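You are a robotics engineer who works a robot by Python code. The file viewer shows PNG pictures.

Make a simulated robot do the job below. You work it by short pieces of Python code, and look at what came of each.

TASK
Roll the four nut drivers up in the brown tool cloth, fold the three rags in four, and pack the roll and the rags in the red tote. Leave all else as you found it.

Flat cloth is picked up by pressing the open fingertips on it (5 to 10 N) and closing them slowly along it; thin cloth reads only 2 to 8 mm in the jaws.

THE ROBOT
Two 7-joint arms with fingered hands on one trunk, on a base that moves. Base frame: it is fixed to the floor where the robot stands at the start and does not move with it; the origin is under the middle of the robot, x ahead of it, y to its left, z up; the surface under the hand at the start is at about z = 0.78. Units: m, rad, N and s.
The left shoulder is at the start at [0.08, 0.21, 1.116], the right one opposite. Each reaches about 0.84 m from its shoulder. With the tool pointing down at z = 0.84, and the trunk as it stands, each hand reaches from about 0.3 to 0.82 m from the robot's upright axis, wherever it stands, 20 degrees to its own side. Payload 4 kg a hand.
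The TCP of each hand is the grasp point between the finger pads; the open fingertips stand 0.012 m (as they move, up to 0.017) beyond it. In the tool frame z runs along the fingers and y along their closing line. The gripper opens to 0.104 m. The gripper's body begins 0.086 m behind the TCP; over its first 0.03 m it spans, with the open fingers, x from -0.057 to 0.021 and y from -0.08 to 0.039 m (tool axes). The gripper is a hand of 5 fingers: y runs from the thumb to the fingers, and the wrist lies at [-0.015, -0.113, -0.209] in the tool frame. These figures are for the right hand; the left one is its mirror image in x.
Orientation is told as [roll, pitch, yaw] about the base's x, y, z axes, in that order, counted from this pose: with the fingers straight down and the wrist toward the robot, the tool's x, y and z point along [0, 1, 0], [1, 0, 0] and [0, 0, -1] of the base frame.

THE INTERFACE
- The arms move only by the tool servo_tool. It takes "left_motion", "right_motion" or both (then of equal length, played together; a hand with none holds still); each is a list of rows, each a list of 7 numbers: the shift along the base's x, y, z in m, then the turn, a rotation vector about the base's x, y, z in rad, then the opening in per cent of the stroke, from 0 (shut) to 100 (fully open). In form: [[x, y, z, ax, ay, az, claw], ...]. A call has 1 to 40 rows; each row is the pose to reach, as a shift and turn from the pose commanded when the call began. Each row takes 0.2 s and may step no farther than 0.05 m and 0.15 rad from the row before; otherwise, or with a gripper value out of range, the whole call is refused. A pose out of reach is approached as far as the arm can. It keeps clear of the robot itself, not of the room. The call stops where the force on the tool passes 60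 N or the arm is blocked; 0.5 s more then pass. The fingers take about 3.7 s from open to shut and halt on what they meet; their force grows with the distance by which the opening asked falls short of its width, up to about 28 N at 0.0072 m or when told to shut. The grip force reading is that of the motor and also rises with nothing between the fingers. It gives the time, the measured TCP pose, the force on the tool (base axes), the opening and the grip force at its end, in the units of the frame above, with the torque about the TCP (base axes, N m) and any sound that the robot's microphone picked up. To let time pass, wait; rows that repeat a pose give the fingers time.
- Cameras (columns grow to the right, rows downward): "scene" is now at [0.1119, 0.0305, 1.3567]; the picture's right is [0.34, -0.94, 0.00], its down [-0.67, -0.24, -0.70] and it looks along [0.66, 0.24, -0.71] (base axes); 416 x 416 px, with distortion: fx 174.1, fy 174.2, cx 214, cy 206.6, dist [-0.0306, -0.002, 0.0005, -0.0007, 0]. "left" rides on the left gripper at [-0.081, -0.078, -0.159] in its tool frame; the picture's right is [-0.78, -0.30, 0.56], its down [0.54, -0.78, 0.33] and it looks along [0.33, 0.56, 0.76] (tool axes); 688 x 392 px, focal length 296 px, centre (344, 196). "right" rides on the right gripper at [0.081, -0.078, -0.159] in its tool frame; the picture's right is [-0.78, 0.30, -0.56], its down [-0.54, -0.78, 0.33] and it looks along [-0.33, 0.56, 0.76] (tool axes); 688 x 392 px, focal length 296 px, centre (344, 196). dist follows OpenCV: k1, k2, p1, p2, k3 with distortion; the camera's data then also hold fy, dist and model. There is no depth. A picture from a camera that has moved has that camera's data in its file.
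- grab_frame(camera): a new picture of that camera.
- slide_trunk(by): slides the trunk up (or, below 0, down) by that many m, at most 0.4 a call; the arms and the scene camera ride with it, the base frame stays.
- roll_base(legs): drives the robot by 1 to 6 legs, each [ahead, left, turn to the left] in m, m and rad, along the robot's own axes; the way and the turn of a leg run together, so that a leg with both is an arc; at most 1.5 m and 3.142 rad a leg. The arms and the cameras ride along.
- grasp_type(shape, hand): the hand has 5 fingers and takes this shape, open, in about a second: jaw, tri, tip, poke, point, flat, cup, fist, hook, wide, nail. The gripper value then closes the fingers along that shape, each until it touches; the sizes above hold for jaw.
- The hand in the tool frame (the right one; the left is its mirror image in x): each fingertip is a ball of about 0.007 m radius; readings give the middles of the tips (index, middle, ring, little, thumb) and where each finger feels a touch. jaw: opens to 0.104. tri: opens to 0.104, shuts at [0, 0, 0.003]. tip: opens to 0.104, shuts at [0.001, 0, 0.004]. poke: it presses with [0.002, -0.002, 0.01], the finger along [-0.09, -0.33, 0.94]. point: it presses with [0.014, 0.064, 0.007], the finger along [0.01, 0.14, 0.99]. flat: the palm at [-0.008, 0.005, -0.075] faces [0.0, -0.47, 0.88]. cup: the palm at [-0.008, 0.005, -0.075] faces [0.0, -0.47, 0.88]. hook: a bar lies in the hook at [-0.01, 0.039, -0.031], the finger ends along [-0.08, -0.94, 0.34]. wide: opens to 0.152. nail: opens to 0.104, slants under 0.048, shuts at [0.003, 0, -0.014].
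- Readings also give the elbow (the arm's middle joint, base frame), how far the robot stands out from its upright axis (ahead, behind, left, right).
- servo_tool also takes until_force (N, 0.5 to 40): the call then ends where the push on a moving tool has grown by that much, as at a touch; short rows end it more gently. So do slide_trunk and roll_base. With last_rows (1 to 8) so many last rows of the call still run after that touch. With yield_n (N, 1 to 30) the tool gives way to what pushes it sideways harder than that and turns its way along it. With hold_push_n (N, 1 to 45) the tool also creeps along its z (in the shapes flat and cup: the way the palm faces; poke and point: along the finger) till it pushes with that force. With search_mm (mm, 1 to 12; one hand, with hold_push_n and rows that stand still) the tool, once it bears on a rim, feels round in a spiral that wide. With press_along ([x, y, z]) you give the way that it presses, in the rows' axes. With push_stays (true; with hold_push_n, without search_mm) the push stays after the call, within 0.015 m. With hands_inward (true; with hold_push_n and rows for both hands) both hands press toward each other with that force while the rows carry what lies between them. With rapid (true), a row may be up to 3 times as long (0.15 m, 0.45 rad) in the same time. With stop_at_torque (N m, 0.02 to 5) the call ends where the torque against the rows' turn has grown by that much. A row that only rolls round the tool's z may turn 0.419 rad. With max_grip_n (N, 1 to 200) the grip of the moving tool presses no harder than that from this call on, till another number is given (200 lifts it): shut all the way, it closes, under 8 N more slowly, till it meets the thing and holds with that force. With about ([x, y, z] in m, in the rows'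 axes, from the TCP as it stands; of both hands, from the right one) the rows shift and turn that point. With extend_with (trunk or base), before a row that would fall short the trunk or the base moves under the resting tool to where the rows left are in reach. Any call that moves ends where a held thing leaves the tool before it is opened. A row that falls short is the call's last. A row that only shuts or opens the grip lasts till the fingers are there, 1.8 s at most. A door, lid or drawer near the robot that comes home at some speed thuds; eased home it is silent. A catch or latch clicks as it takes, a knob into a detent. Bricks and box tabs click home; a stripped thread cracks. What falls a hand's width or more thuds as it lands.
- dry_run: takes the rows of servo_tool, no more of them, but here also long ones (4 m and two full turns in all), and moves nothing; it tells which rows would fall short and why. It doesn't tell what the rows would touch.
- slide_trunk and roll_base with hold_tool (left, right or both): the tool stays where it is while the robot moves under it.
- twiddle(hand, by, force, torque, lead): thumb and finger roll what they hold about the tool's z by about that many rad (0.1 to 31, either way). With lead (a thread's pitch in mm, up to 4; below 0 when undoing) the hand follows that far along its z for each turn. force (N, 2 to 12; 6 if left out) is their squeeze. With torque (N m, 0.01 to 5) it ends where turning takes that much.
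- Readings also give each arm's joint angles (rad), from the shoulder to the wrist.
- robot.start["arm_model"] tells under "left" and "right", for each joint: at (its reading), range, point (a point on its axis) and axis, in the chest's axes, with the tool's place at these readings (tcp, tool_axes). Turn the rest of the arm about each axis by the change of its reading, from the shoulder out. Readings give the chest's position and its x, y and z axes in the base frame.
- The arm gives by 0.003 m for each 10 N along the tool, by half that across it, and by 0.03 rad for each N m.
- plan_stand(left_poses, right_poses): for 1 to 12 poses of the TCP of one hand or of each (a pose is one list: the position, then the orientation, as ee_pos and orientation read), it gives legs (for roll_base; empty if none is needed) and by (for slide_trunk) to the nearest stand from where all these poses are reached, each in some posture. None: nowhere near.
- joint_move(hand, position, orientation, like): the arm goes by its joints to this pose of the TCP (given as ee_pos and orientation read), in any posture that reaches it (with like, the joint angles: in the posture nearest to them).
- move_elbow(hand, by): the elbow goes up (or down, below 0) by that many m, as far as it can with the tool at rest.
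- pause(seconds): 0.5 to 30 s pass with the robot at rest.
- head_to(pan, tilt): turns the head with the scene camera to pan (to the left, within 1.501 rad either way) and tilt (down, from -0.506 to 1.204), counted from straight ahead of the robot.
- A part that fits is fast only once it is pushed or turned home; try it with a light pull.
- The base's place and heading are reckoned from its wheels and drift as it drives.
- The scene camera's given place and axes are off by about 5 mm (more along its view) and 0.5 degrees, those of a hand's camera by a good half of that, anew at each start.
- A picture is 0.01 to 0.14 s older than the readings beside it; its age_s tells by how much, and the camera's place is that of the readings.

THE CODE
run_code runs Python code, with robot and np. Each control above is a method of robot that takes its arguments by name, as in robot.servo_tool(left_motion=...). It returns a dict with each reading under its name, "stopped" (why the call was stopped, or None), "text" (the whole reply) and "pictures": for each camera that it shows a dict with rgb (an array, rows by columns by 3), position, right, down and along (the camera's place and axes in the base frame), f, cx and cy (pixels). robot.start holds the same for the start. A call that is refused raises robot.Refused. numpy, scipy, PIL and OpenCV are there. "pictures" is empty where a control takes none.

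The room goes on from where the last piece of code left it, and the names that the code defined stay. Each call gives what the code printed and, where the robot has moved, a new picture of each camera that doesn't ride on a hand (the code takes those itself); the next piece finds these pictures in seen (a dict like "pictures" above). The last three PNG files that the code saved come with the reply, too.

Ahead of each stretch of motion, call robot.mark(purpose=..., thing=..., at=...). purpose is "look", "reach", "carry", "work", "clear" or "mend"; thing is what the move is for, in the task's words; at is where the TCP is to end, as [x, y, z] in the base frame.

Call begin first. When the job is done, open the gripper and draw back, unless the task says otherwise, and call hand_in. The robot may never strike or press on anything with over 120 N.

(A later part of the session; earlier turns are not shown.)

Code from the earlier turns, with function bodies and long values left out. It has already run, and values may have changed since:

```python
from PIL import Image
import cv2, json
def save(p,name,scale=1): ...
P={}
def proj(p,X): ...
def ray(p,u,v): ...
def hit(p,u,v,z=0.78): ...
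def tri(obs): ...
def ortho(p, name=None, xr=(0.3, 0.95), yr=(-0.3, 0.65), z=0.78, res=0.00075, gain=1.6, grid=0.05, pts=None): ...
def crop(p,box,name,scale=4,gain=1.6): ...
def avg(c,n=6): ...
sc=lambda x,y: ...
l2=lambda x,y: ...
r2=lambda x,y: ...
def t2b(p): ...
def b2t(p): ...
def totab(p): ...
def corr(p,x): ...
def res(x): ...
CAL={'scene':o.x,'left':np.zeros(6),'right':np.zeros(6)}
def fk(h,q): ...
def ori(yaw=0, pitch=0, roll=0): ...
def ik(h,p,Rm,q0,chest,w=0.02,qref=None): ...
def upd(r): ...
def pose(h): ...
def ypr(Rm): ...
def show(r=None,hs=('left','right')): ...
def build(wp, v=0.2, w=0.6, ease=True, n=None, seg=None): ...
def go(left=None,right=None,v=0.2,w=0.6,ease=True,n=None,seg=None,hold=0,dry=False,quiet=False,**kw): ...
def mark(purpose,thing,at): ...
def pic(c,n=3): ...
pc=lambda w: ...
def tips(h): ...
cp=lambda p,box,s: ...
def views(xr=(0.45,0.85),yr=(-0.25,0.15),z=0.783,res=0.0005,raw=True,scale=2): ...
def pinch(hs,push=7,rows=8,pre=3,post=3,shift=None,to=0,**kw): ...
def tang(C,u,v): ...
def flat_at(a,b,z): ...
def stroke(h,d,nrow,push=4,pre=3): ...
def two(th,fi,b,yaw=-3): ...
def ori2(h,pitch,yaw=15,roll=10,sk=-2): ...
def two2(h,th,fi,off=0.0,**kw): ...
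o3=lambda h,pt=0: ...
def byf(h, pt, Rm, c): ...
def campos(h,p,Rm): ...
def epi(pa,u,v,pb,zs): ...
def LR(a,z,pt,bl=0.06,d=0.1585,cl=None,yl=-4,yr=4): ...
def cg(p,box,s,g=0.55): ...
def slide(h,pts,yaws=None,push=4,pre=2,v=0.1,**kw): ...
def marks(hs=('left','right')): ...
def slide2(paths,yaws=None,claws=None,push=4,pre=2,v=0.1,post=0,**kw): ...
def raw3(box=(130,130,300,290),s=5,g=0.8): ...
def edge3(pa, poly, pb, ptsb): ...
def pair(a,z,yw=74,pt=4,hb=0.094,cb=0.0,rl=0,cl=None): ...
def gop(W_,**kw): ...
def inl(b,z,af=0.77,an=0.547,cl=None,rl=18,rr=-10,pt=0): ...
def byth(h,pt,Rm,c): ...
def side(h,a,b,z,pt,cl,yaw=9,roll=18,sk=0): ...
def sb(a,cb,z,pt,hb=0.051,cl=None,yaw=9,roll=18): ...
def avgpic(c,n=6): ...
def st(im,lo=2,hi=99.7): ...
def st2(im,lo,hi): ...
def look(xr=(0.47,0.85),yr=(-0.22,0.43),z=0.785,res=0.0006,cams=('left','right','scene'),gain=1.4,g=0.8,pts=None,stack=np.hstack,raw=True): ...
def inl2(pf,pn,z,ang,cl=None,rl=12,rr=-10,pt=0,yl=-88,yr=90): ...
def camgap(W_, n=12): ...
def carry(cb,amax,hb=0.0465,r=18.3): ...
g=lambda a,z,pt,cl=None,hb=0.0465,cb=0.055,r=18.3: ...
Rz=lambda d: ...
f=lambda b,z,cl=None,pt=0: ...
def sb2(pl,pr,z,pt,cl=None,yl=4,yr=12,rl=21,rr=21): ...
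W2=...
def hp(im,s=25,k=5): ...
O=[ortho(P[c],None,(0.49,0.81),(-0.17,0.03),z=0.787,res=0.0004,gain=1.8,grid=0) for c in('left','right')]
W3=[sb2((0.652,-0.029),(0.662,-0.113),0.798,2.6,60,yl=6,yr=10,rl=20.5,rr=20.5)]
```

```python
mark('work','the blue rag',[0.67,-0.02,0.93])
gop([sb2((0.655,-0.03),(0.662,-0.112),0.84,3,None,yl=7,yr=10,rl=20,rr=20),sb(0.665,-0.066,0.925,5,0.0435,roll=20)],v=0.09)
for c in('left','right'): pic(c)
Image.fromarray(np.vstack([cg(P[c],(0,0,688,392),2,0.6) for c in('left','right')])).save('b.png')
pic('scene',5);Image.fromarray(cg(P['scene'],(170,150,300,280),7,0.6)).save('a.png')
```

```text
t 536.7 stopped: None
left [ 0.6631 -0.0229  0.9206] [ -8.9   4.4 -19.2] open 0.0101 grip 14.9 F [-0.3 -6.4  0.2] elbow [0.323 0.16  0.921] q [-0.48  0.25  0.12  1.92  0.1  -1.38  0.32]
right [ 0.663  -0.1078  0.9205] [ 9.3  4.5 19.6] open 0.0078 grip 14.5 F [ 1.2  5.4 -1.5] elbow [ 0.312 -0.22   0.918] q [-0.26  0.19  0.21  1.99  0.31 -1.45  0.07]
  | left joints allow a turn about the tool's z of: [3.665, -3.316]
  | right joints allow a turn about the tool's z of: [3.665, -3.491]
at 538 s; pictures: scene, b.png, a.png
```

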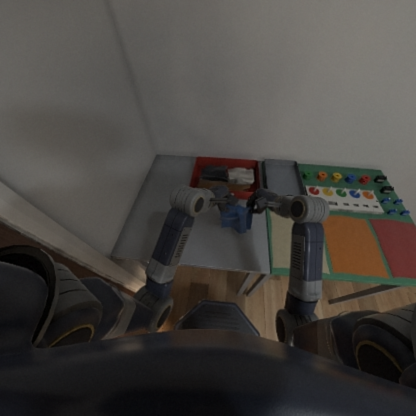

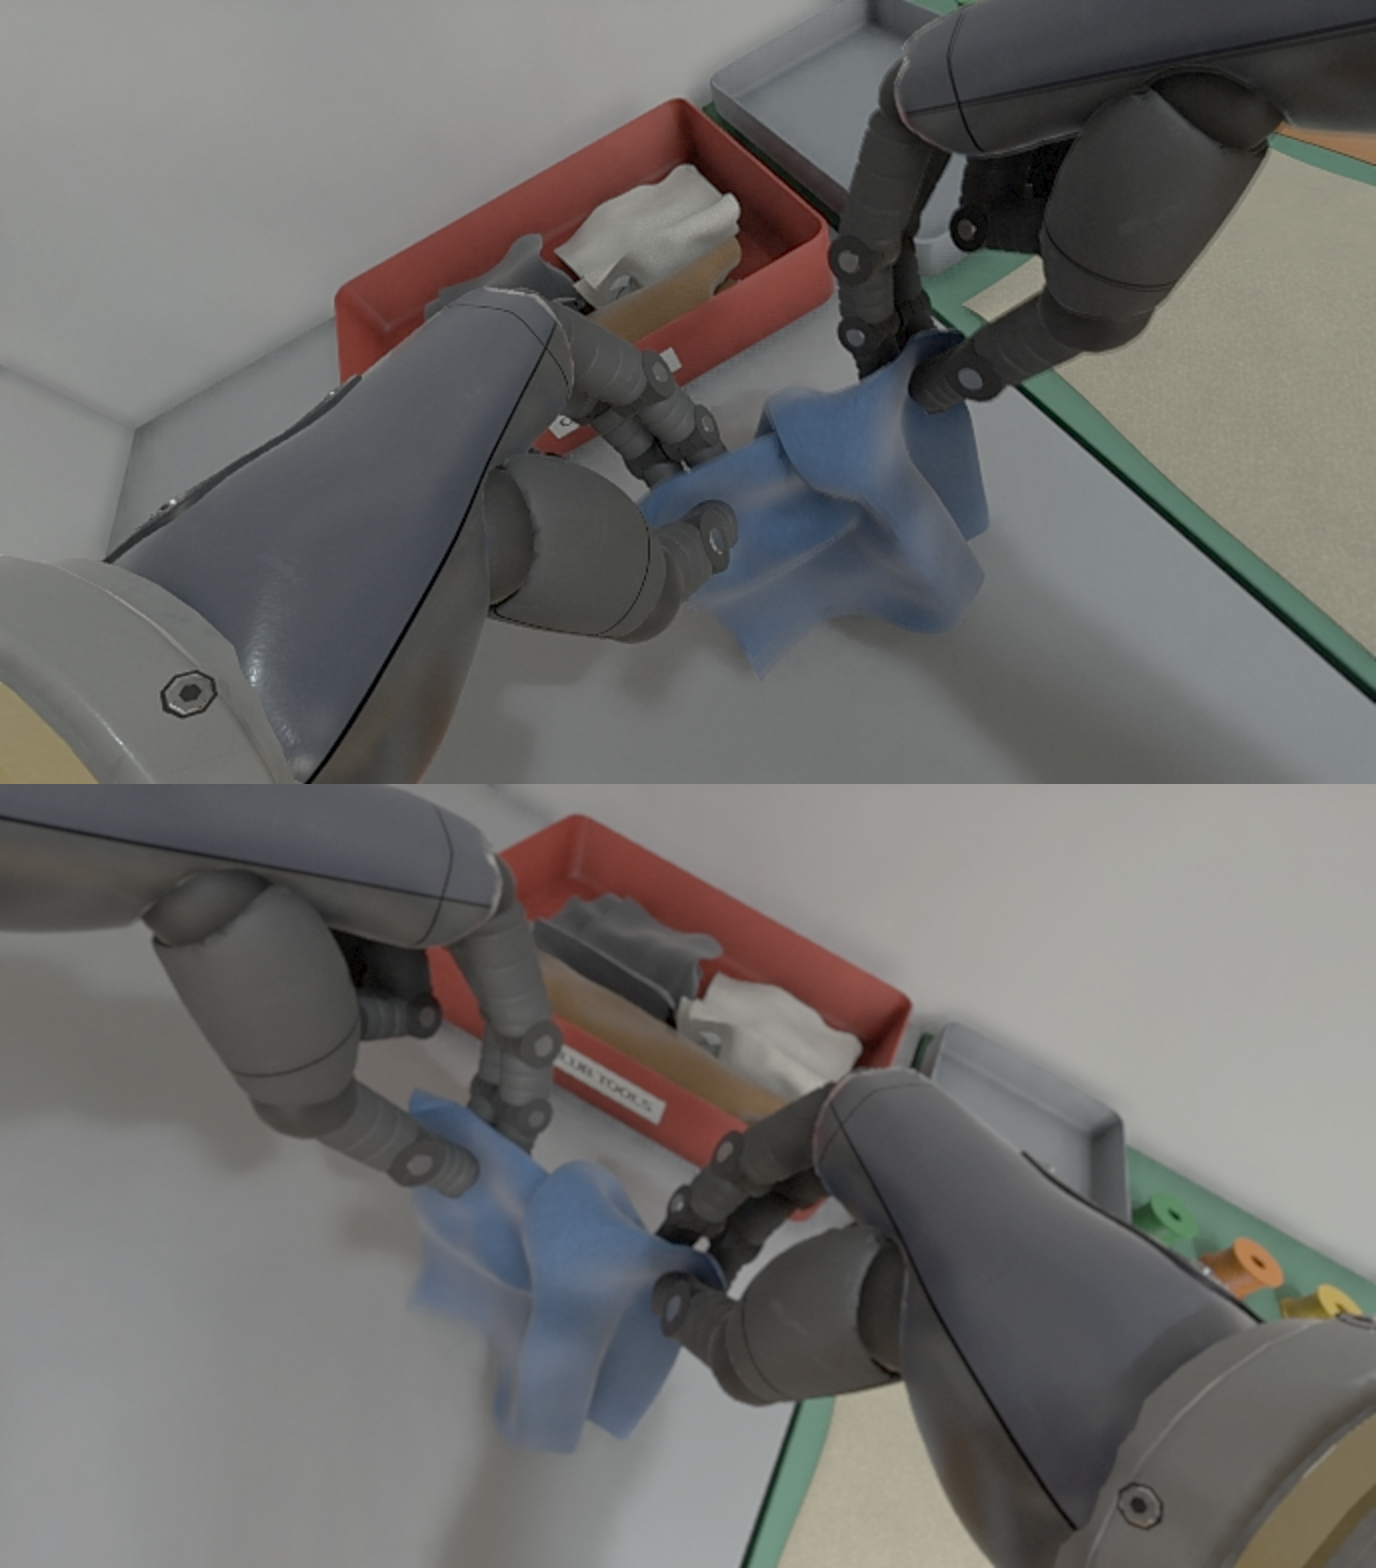

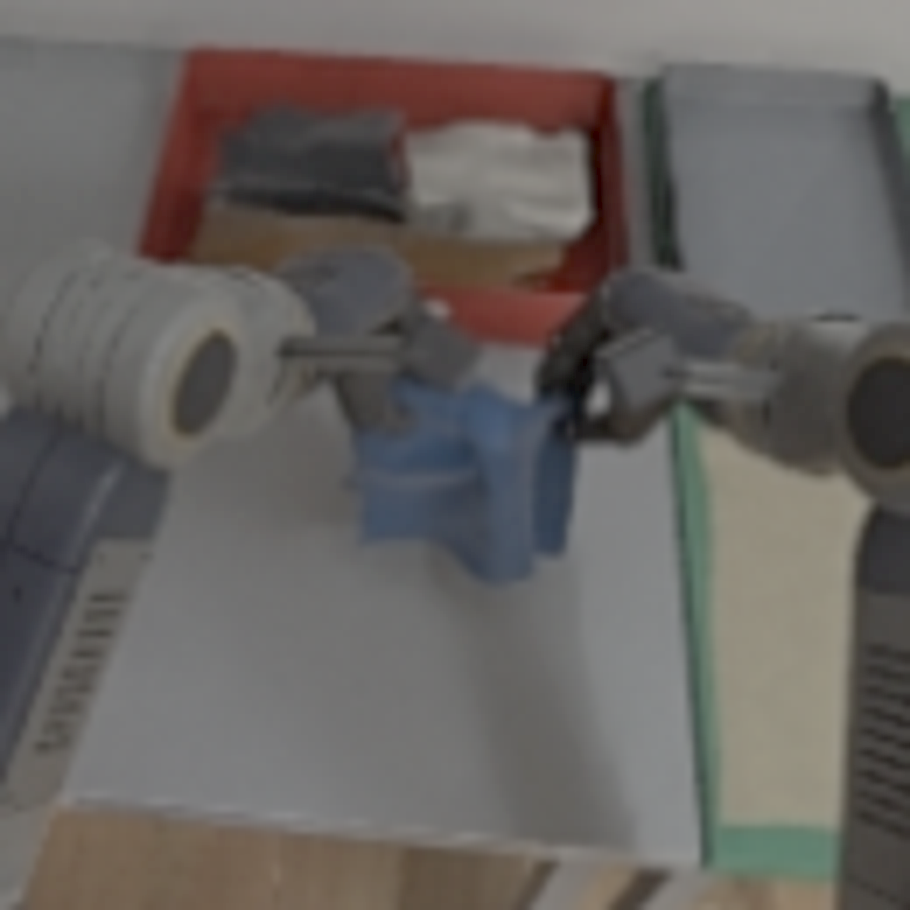

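```python
Wc=[sb(0.71,-0.045,0.96,7,0.0425,roll=20),sb(0.86,0.025,0.97,18,0.0425,roll=20),sb(0.997,0.048,0.95,31,0.0425,roll=20),sb(1.011,0.048,0.918,34,0.0425,roll=20)]
print(camgap(Wc))
r=gop(Wc,v=0.15,dry=True)
if 'every row' in r['text']:
    mark('carry','the blue rag',[0.93,0.10,0.83])
    gop(Wc,v=0.15)
    for c in('left','right'): pic(c)
    Image.fromarray(np.vstack([cg(P[c],(0,0,688,392),2,0.55) for c in('left','right')])).save('b.png')
```

```text
[0.067 0.067 0.066 0.066 0.066 0.066 0.066 0.066 0.066 0.066 0.066 0.066 0.066 0.066 0.066]
15 rows; every row is in reach
left fingertips at the last pose, as now bent (base frame): [[0.978, 0.3, 0.923], [0.978, 0.315, 0.92], [0.931, 0.347, 0.963], [0.929, 0.359, 0.963], [0.964, 0.305, 0.914]]
right fingertips at the last pose, as now bent (base frame): [[0.992, 0.235, 0.923], [0.998, 0.218, 0.918], [0.97, 0.172, 0.963], [0.972, 0.159, 0.964], [0.983, 0.223, 0.915]]
t 541.7 stopped: None
left [1.013  0.0913 0.9166] [-11.   33.2 -13.9] open 0.0099 grip 15.6 F [-3.  -3.5  0. ] elbow [0.522 0.17  1.043] q [-0.05  1.02  0.27  0.44  0.89 -0.49 -1.01]
right [1.0141 0.0065 0.9171] [10.9 33.6 13.8] open 0.0078 grip 14.9 F [0.9 5.3 0. ] elbow [ 0.533 -0.166  1.072] q [-0.25  1.14  0.05  0.2   0.98 -0.17 -0.86]
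  | left joints allow a turn about the tool's z of: [0.349, 0.0]
  | right joints allow a turn about the tool's z of: [0.0, 0.0]
at 542 s; pictures: scene, b.png
```

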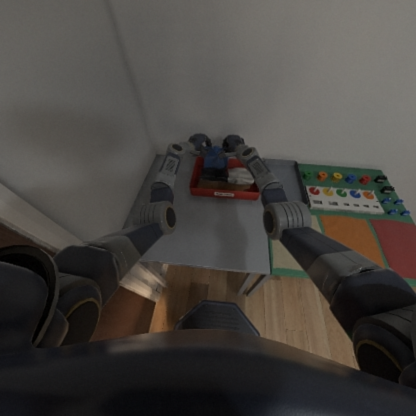

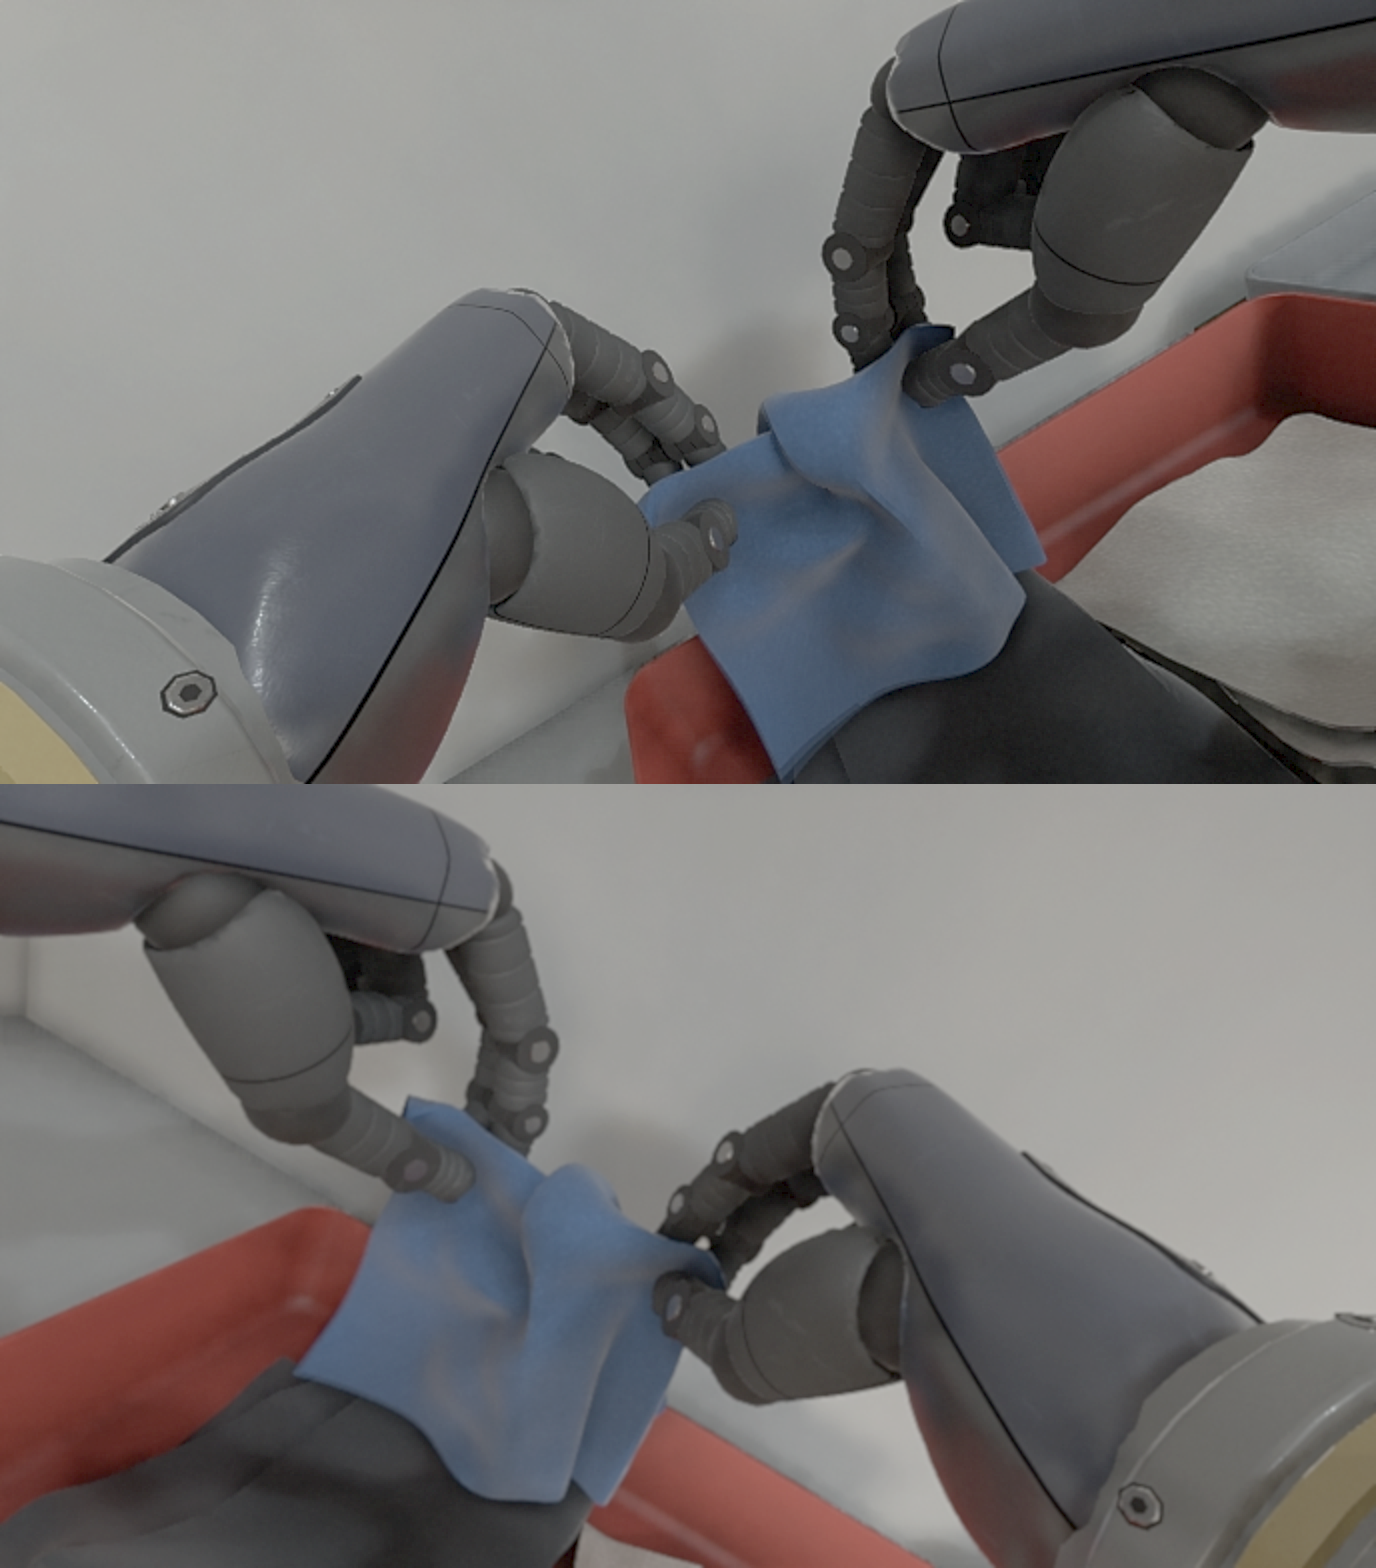

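```python
g=lambda a,z,pt,cb,cl=None,hb=0.0425,r=20: sb(a,cb,z,pt,hb,cl=cl,roll=r)
gop([g(1.0,0.906,34,0.05),g(0.972,0.881,30,0.055),g(0.948,0.856,20,0.06),g(0.93,0.834,8,0.062)],v=0.06)
look(xr=(0.8,1.08),yr=(-0.08,0.2),z=0.805,res=0.0004,cams=('left','right'),gain=2.0,g=0.55)
```

```text
t 545.4 stopped: None
left [0.9292 0.1043 0.8344] [ -9.2   8.3 -18.7] open 0.0099 grip 15.2 F [-1.9 -5.2  0.5] elbow [0.501 0.177 1.016] q [-0.03  0.91  0.21  0.59  0.44 -0.83 -0.42]
right [0.9282 0.019  0.8344] [ 9.   8.1 18.5] open 0.0078 grip 15.2 F [1.4 4.  1.2] elbow [ 0.508 -0.153  1.041] q [-0.32  1.01  0.2   0.4   0.18 -0.61 -0.02]
  | left joints allow a turn about the tool's z of: [0.349, -1.222]
  | right joints allow a turn about the tool's z of: [0.698, -0.349]
at 546 s; pictures: scene, a.png, b.png
```

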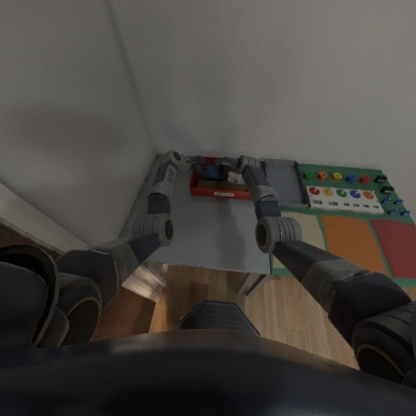

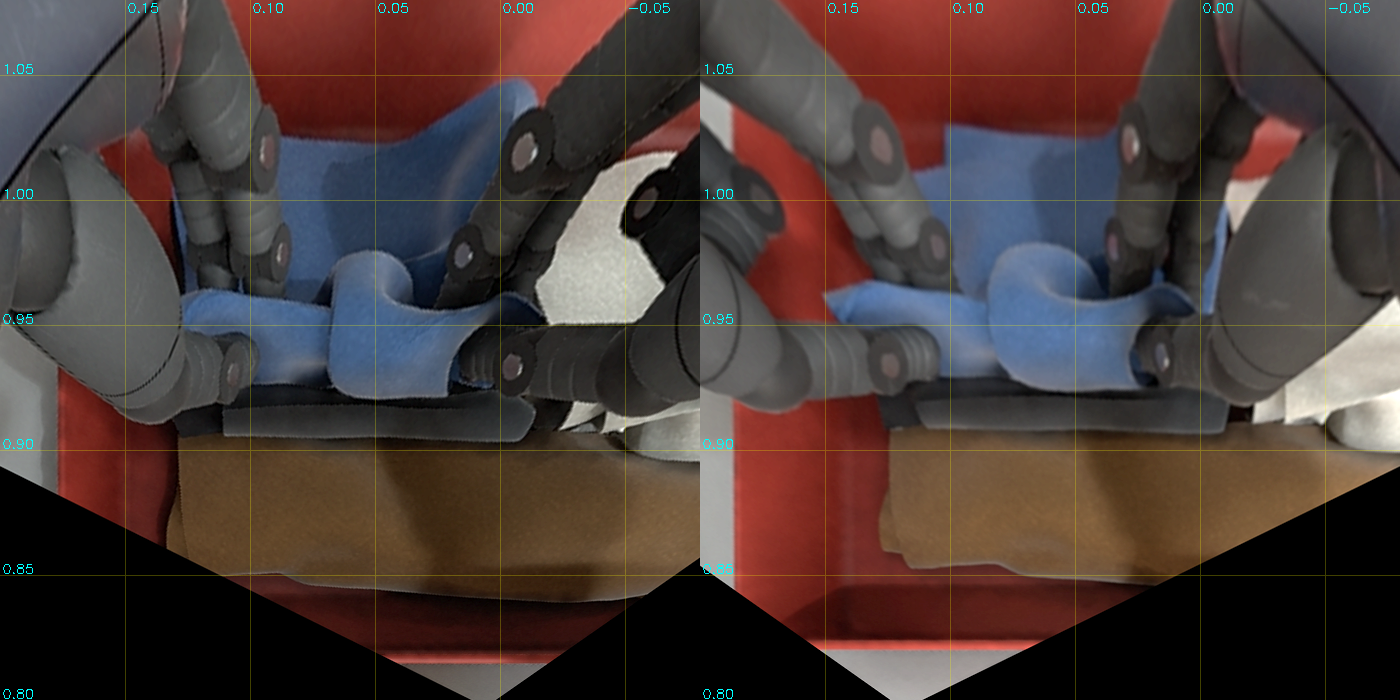

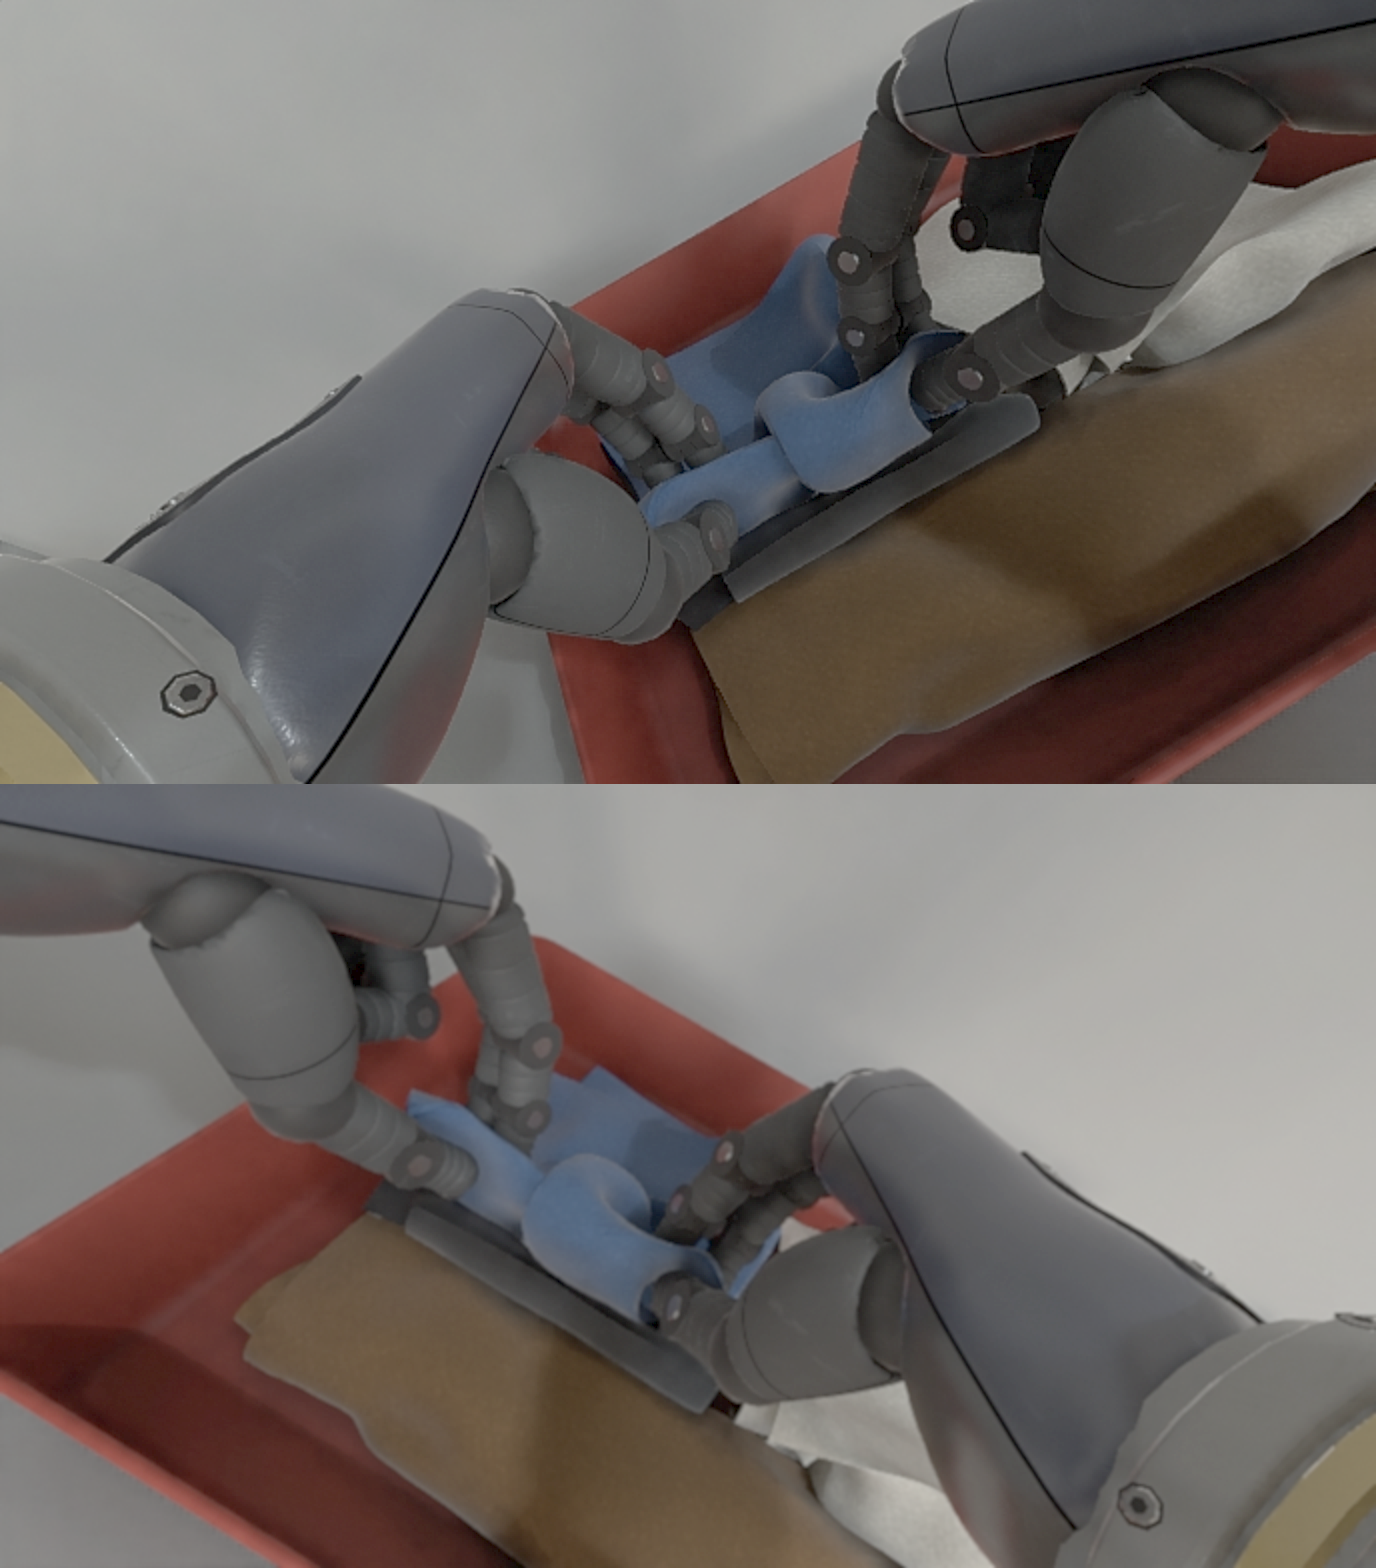

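```python
gop([g(0.914,0.829,3,0.062)],v=0.04)
mark('clear','the blue rag',[0.86,0.125,0.925])
gop([g(0.903,0.831,-2,0.062,24,0.0435), g(0.876,0.836,-3,0.062,26,0.044), g(0.866,0.86,0,0.062,28,0.048,19), sb(0.86,0.06,0.925,4,0.068,cl=28,roll=12)],seg=[1.2,0.7,0.4,0.7])
look(xr=(0.8,1.08),yr=(-0.08,0.2),z=0.81,res=0.0004,cams=('left','right'),gain=2.0,g=0.55)
```

```text
t 546.6 stopped: None
left [0.9141 0.1037 0.8292] [ -8.7   2.9 -19.7] open 0.0099 grip 15.5 F [-0.6 -3.8  1.7] elbow [0.502 0.177 1.018] q [-0.03  0.92  0.19  0.6   0.39 -0.92 -0.33]
right [0.9143 0.0186 0.829 ] [ 8.9  2.9 19.4] open 0.0078 grip 15.3 F [2.2 4.4 1.3] elbow [ 0.51  -0.152  1.044] q [-0.32  1.03  0.2   0.4   0.16 -0.7   0.02]
  | left joints allow a turn about the tool's z of: [0.349, -1.222]
  | right joints allow a turn about the tool's z of: [0.524, -0.349]
t 551.0 stopped: None
left [0.8596 0.128  0.9253] [ -9.2   3.8 -11.4] open 0.0275 grip 0.0 F [ 0.1 -2.1  0.1] elbow [0.473 0.173 0.988] q [-0.06  0.78  0.16  1.2   0.22 -1.31 -0.18]
right [ 0.8586 -0.01    0.9248] [ 9.3  3.8 11.5] open 0.0299 grip 0.1 F [0.4 1.2 0.5] elbow [ 0.471 -0.149  1.001] q [-0.39  0.84  0.16  1.08 -0.01 -1.18  0.14]
  | left joints allow a turn about the tool's z of: [1.222, -1.92]
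  | right joints allow a turn about the tool's z of: [1.396, -1.222]
at 551 s; pictures: scene, a.png, b.png
```

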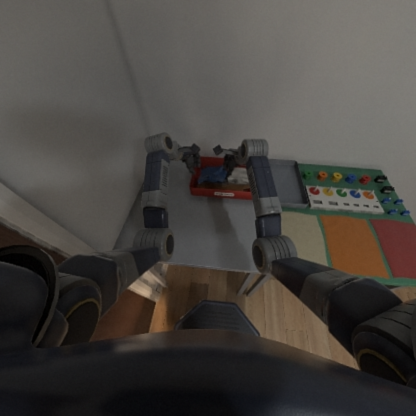

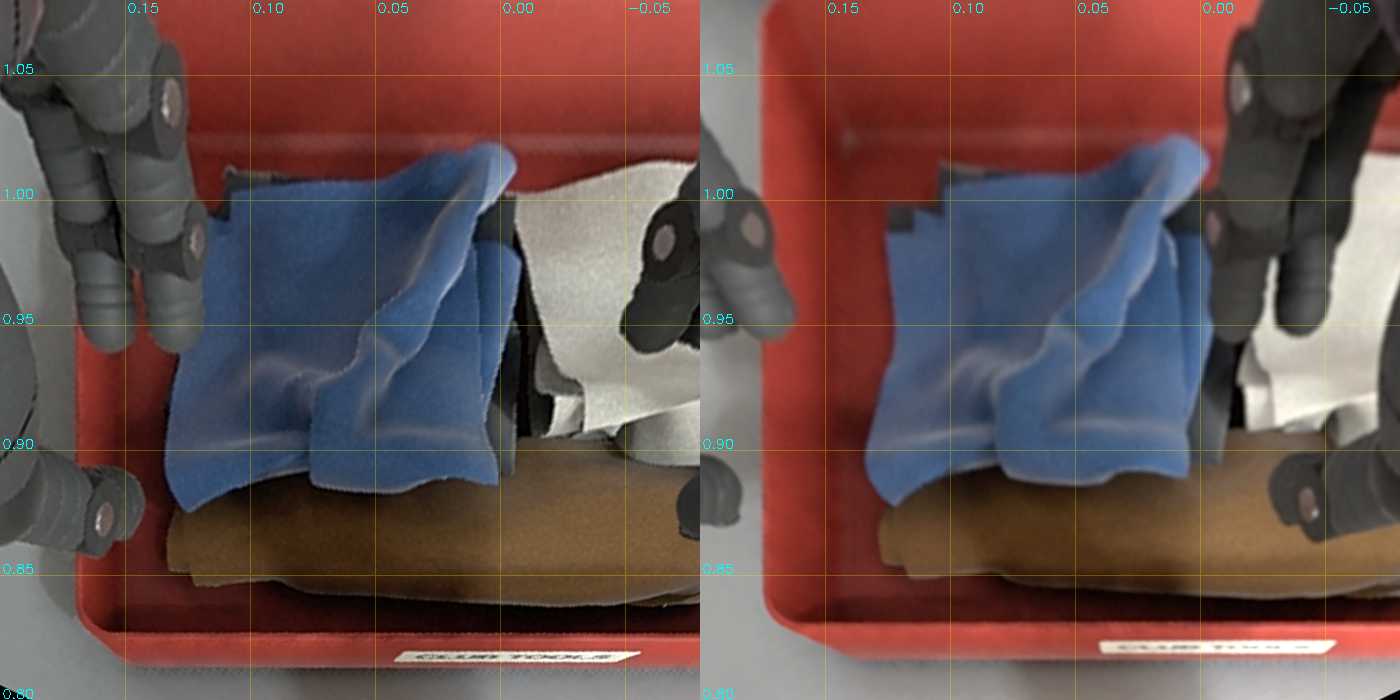

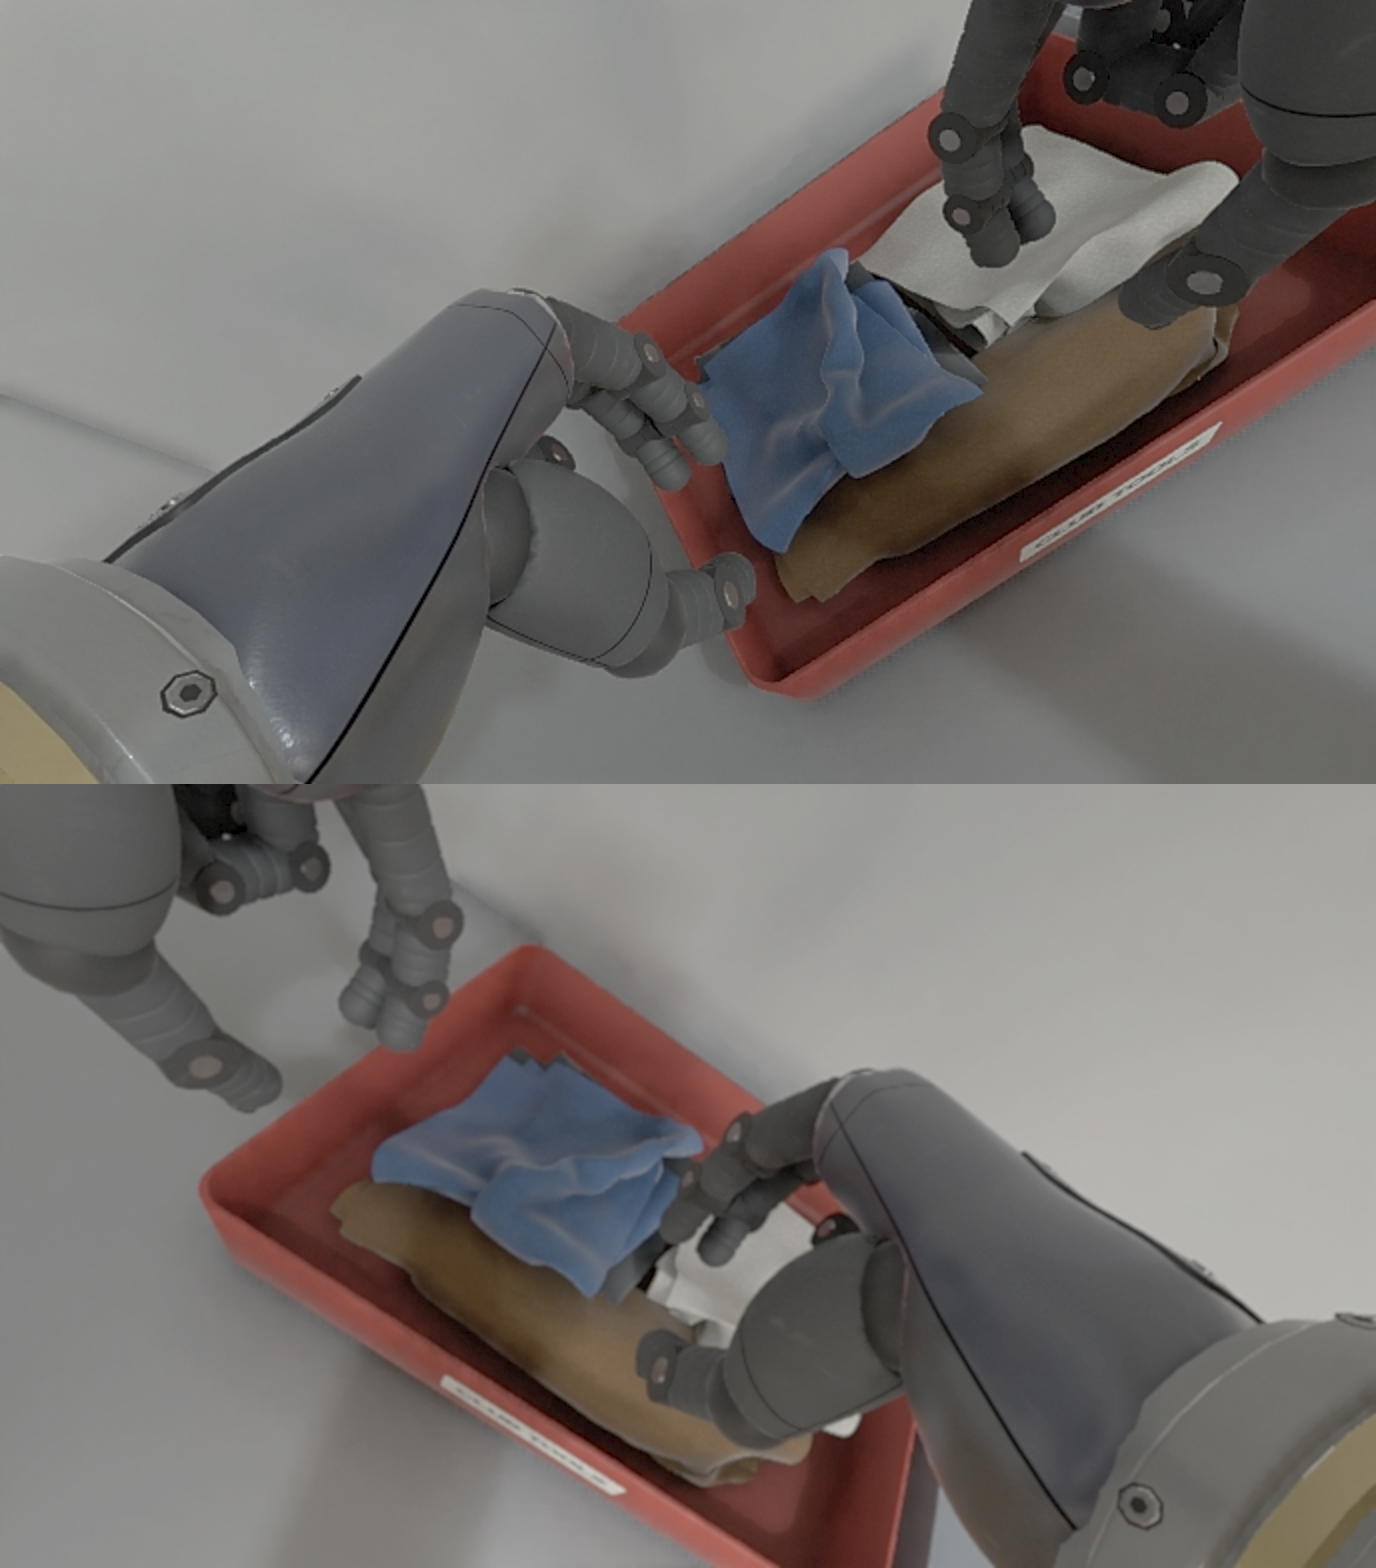

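```python
Wb=[((np.array([0.74,0.145,0.945]),ori(-8,4,-6),60),(np.array([0.74,-0.09,0.945]),ori(8,4,6),60)),
    ((np.array([0.62,0.15,0.94]),ori(-8,5,0),100),(np.array([0.62,-0.15,0.94]),ori(8,5,0),100))]
r=gop(Wb,v=0.15,dry=True)
if 'every row' in r['text']:
    mark('clear','the red tote',[0.62,0.15,0.94])
    gop(Wb,v=0.15)
    for c in('left','right','scene'): pic(c,8)
    Image.fromarray(np.vstack([cg(P[c],(0,0,688,392),2,0.55) for c in('left','right')])).save('b.png')
    Image.fromarray(cg(P['scene'],(130,130,416,300),5,0.6)).save('a.png')
```

```text
13 rows; every row is in reach
left fingertips at the last pose, as now bent (base frame): [[0.595, 0.274, 0.938], [0.593, 0.292, 0.938], [0.558, 0.305, 0.995], [0.556, 0.316, 1.001], [0.551, 0.279, 0.935]]
right fingertips at the last pose, as now bent (base frame): [[0.655, 0.003, 0.938], [0.661, -0.013, 0.938], [0.635, -0.04, 0.994], [0.638, -0.051, 1.001], [0.618, -0.02, 0.935]]
t 554.7 stopped: None
left [0.6201 0.1506 0.9397] [-8.2  5.3  0.4] open 0.1038 grip 0.0 F [-0.9 -0.6  0.1] elbow [0.288 0.184 0.915] q [-0.11  0.1   0.09  2.24  0.07 -1.6  -0.1 ]
right [ 0.6197 -0.1502  0.9403] [ 8.   5.  -0.1] open 0.0966 grip 0.0 F [2.1 1.2 1.2] elbow [ 0.294 -0.224  0.916] q [-0.37  0.13  0.15  2.22 -0.07 -1.61  0.05]
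  | left joints allow a turn about the tool's z of: [4.014, -3.84]
  | right joints allow a turn about the tool's z of: [3.665, -4.014]
at 557 s; pictures: scene, b.png, a.png
```

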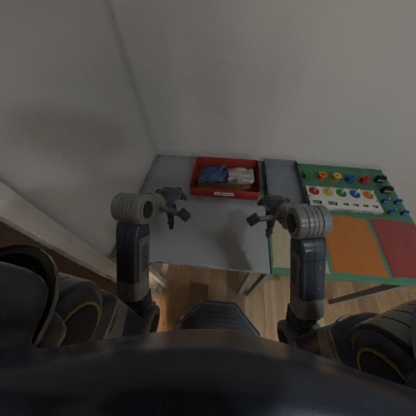

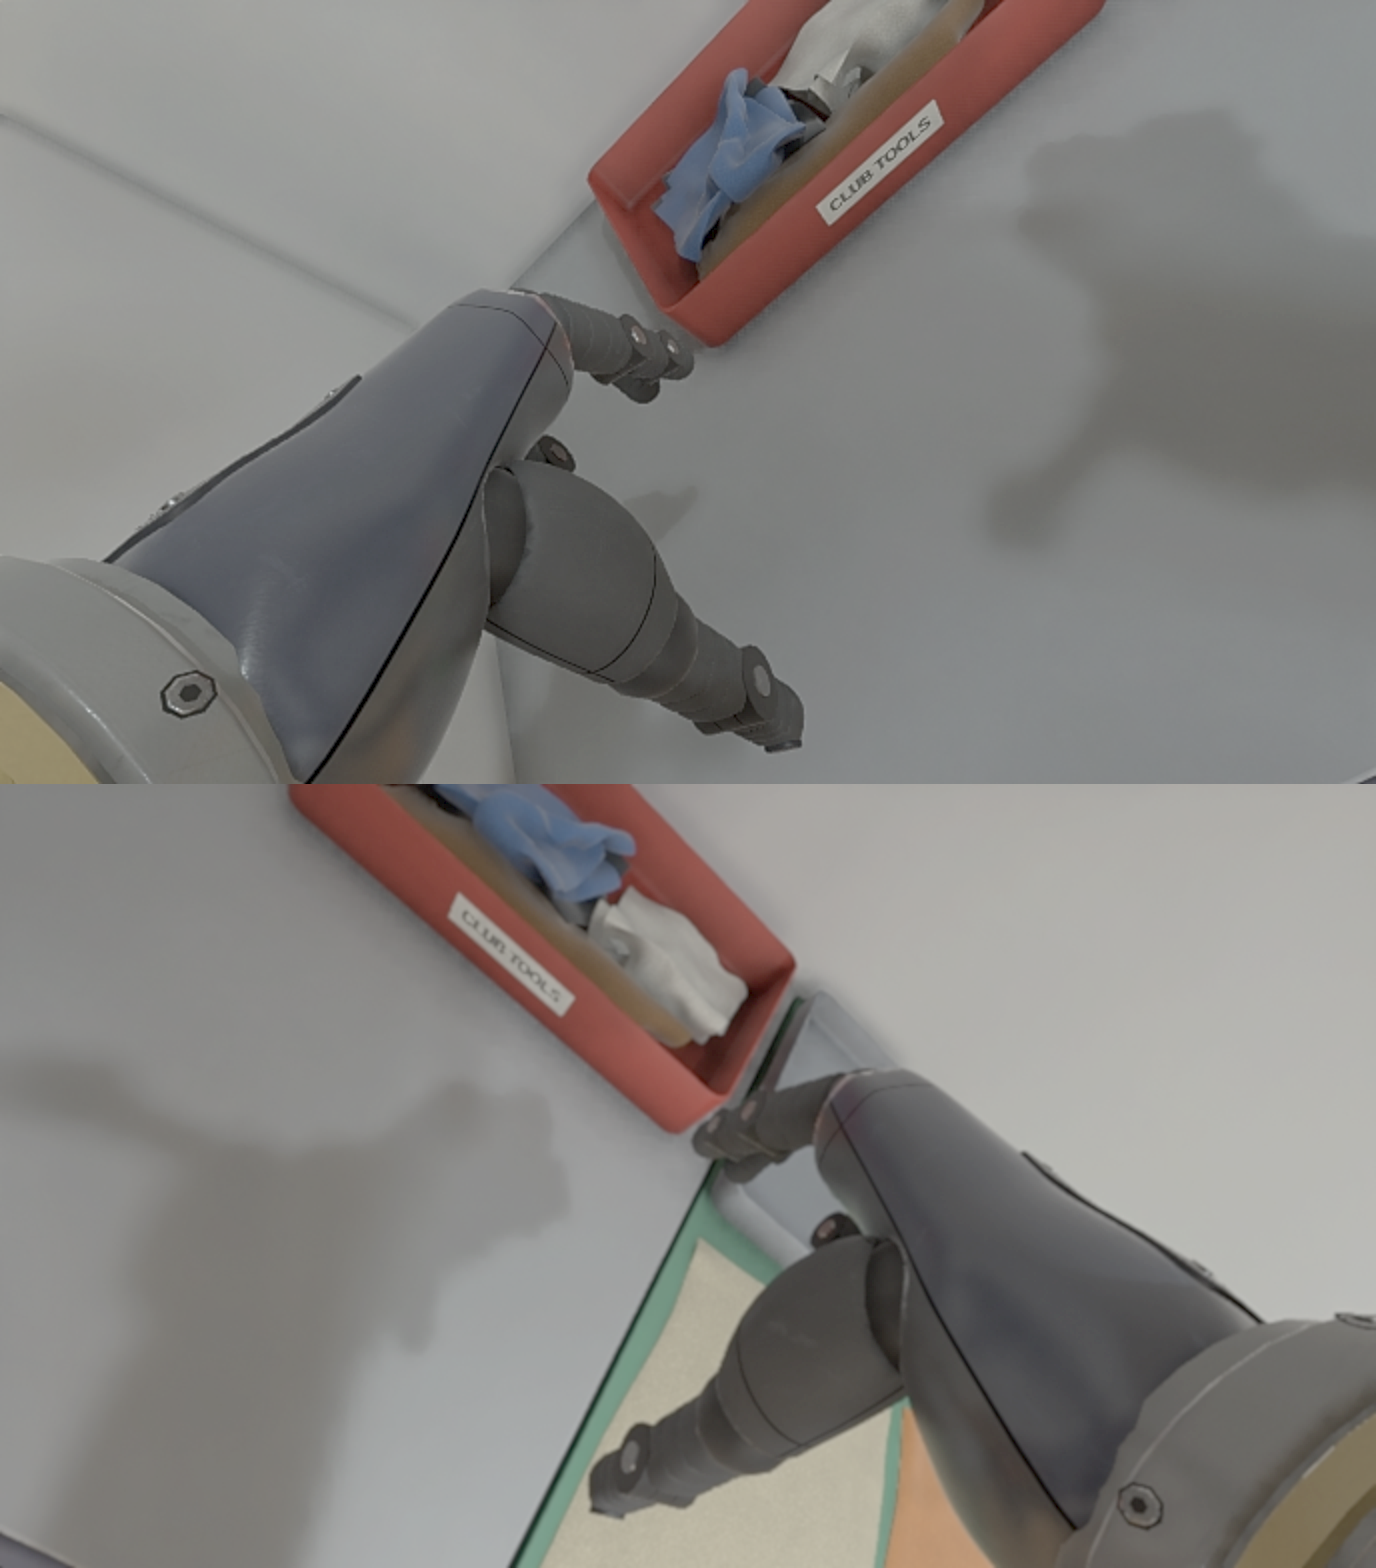

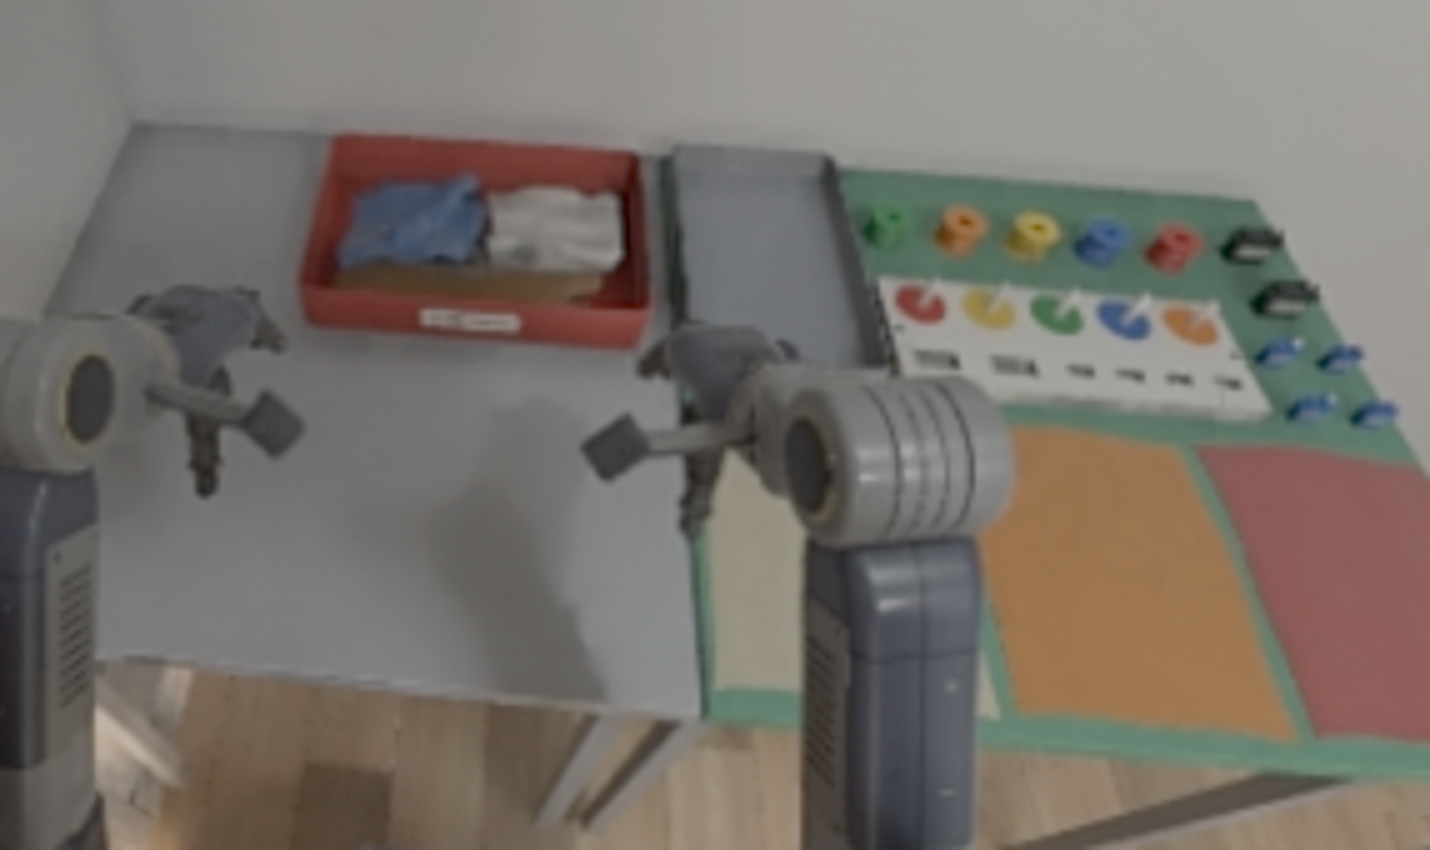

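```python
A=cg(P['left'],(290,0,500,150),5,0.6);B=cg(P['right'],(190,0,400,150),5,0.6)
Image.fromarray(np.vstack([A,B])).save('b.png')
print('blue far right tip',tri([(P['left'],738/2,70/2),(P['right'],632/2,(838-784)/2)]))
print('blue fold right corner',tri([(P['left'],803/2,126/2),(P['right'],557/2,(897-784)/2)]))
print('label corner',tri([(P['left'],935/2,101/2),(P['right'],574/2,(999-784)/2)]))
s0=robot.start['pictures']['scene']
try: p0=totab(corr(s0,CAL['scene']))
except Exception as e: print(e);p0=totab(s0)
Image.fromarray(np.vstack([ortho(p,None,(0.45,1.15),(-1.0,0.45),z=0.785,res=0.001,gain=2.0,grid=0.1) for p in(p0,P['scene'])])).save('a.png')
```

```text
blue far right tip (array([0.9966, 0.0053, 0.8337]), [array([-0.8, -1.1]), array([-0.8,  1.1])])
blue fold right corner (array([0.8921, 0.0068, 0.8207]), [array([0.4, 0.5]), array([ 0.4, -0.5])])
label corner (array([ 0.821 , -0.0504,  0.8204]), [array([-0.7, -0.9]), array([-0.7,  0.8])])
at 557 s; pictures: b.png, a.png
```

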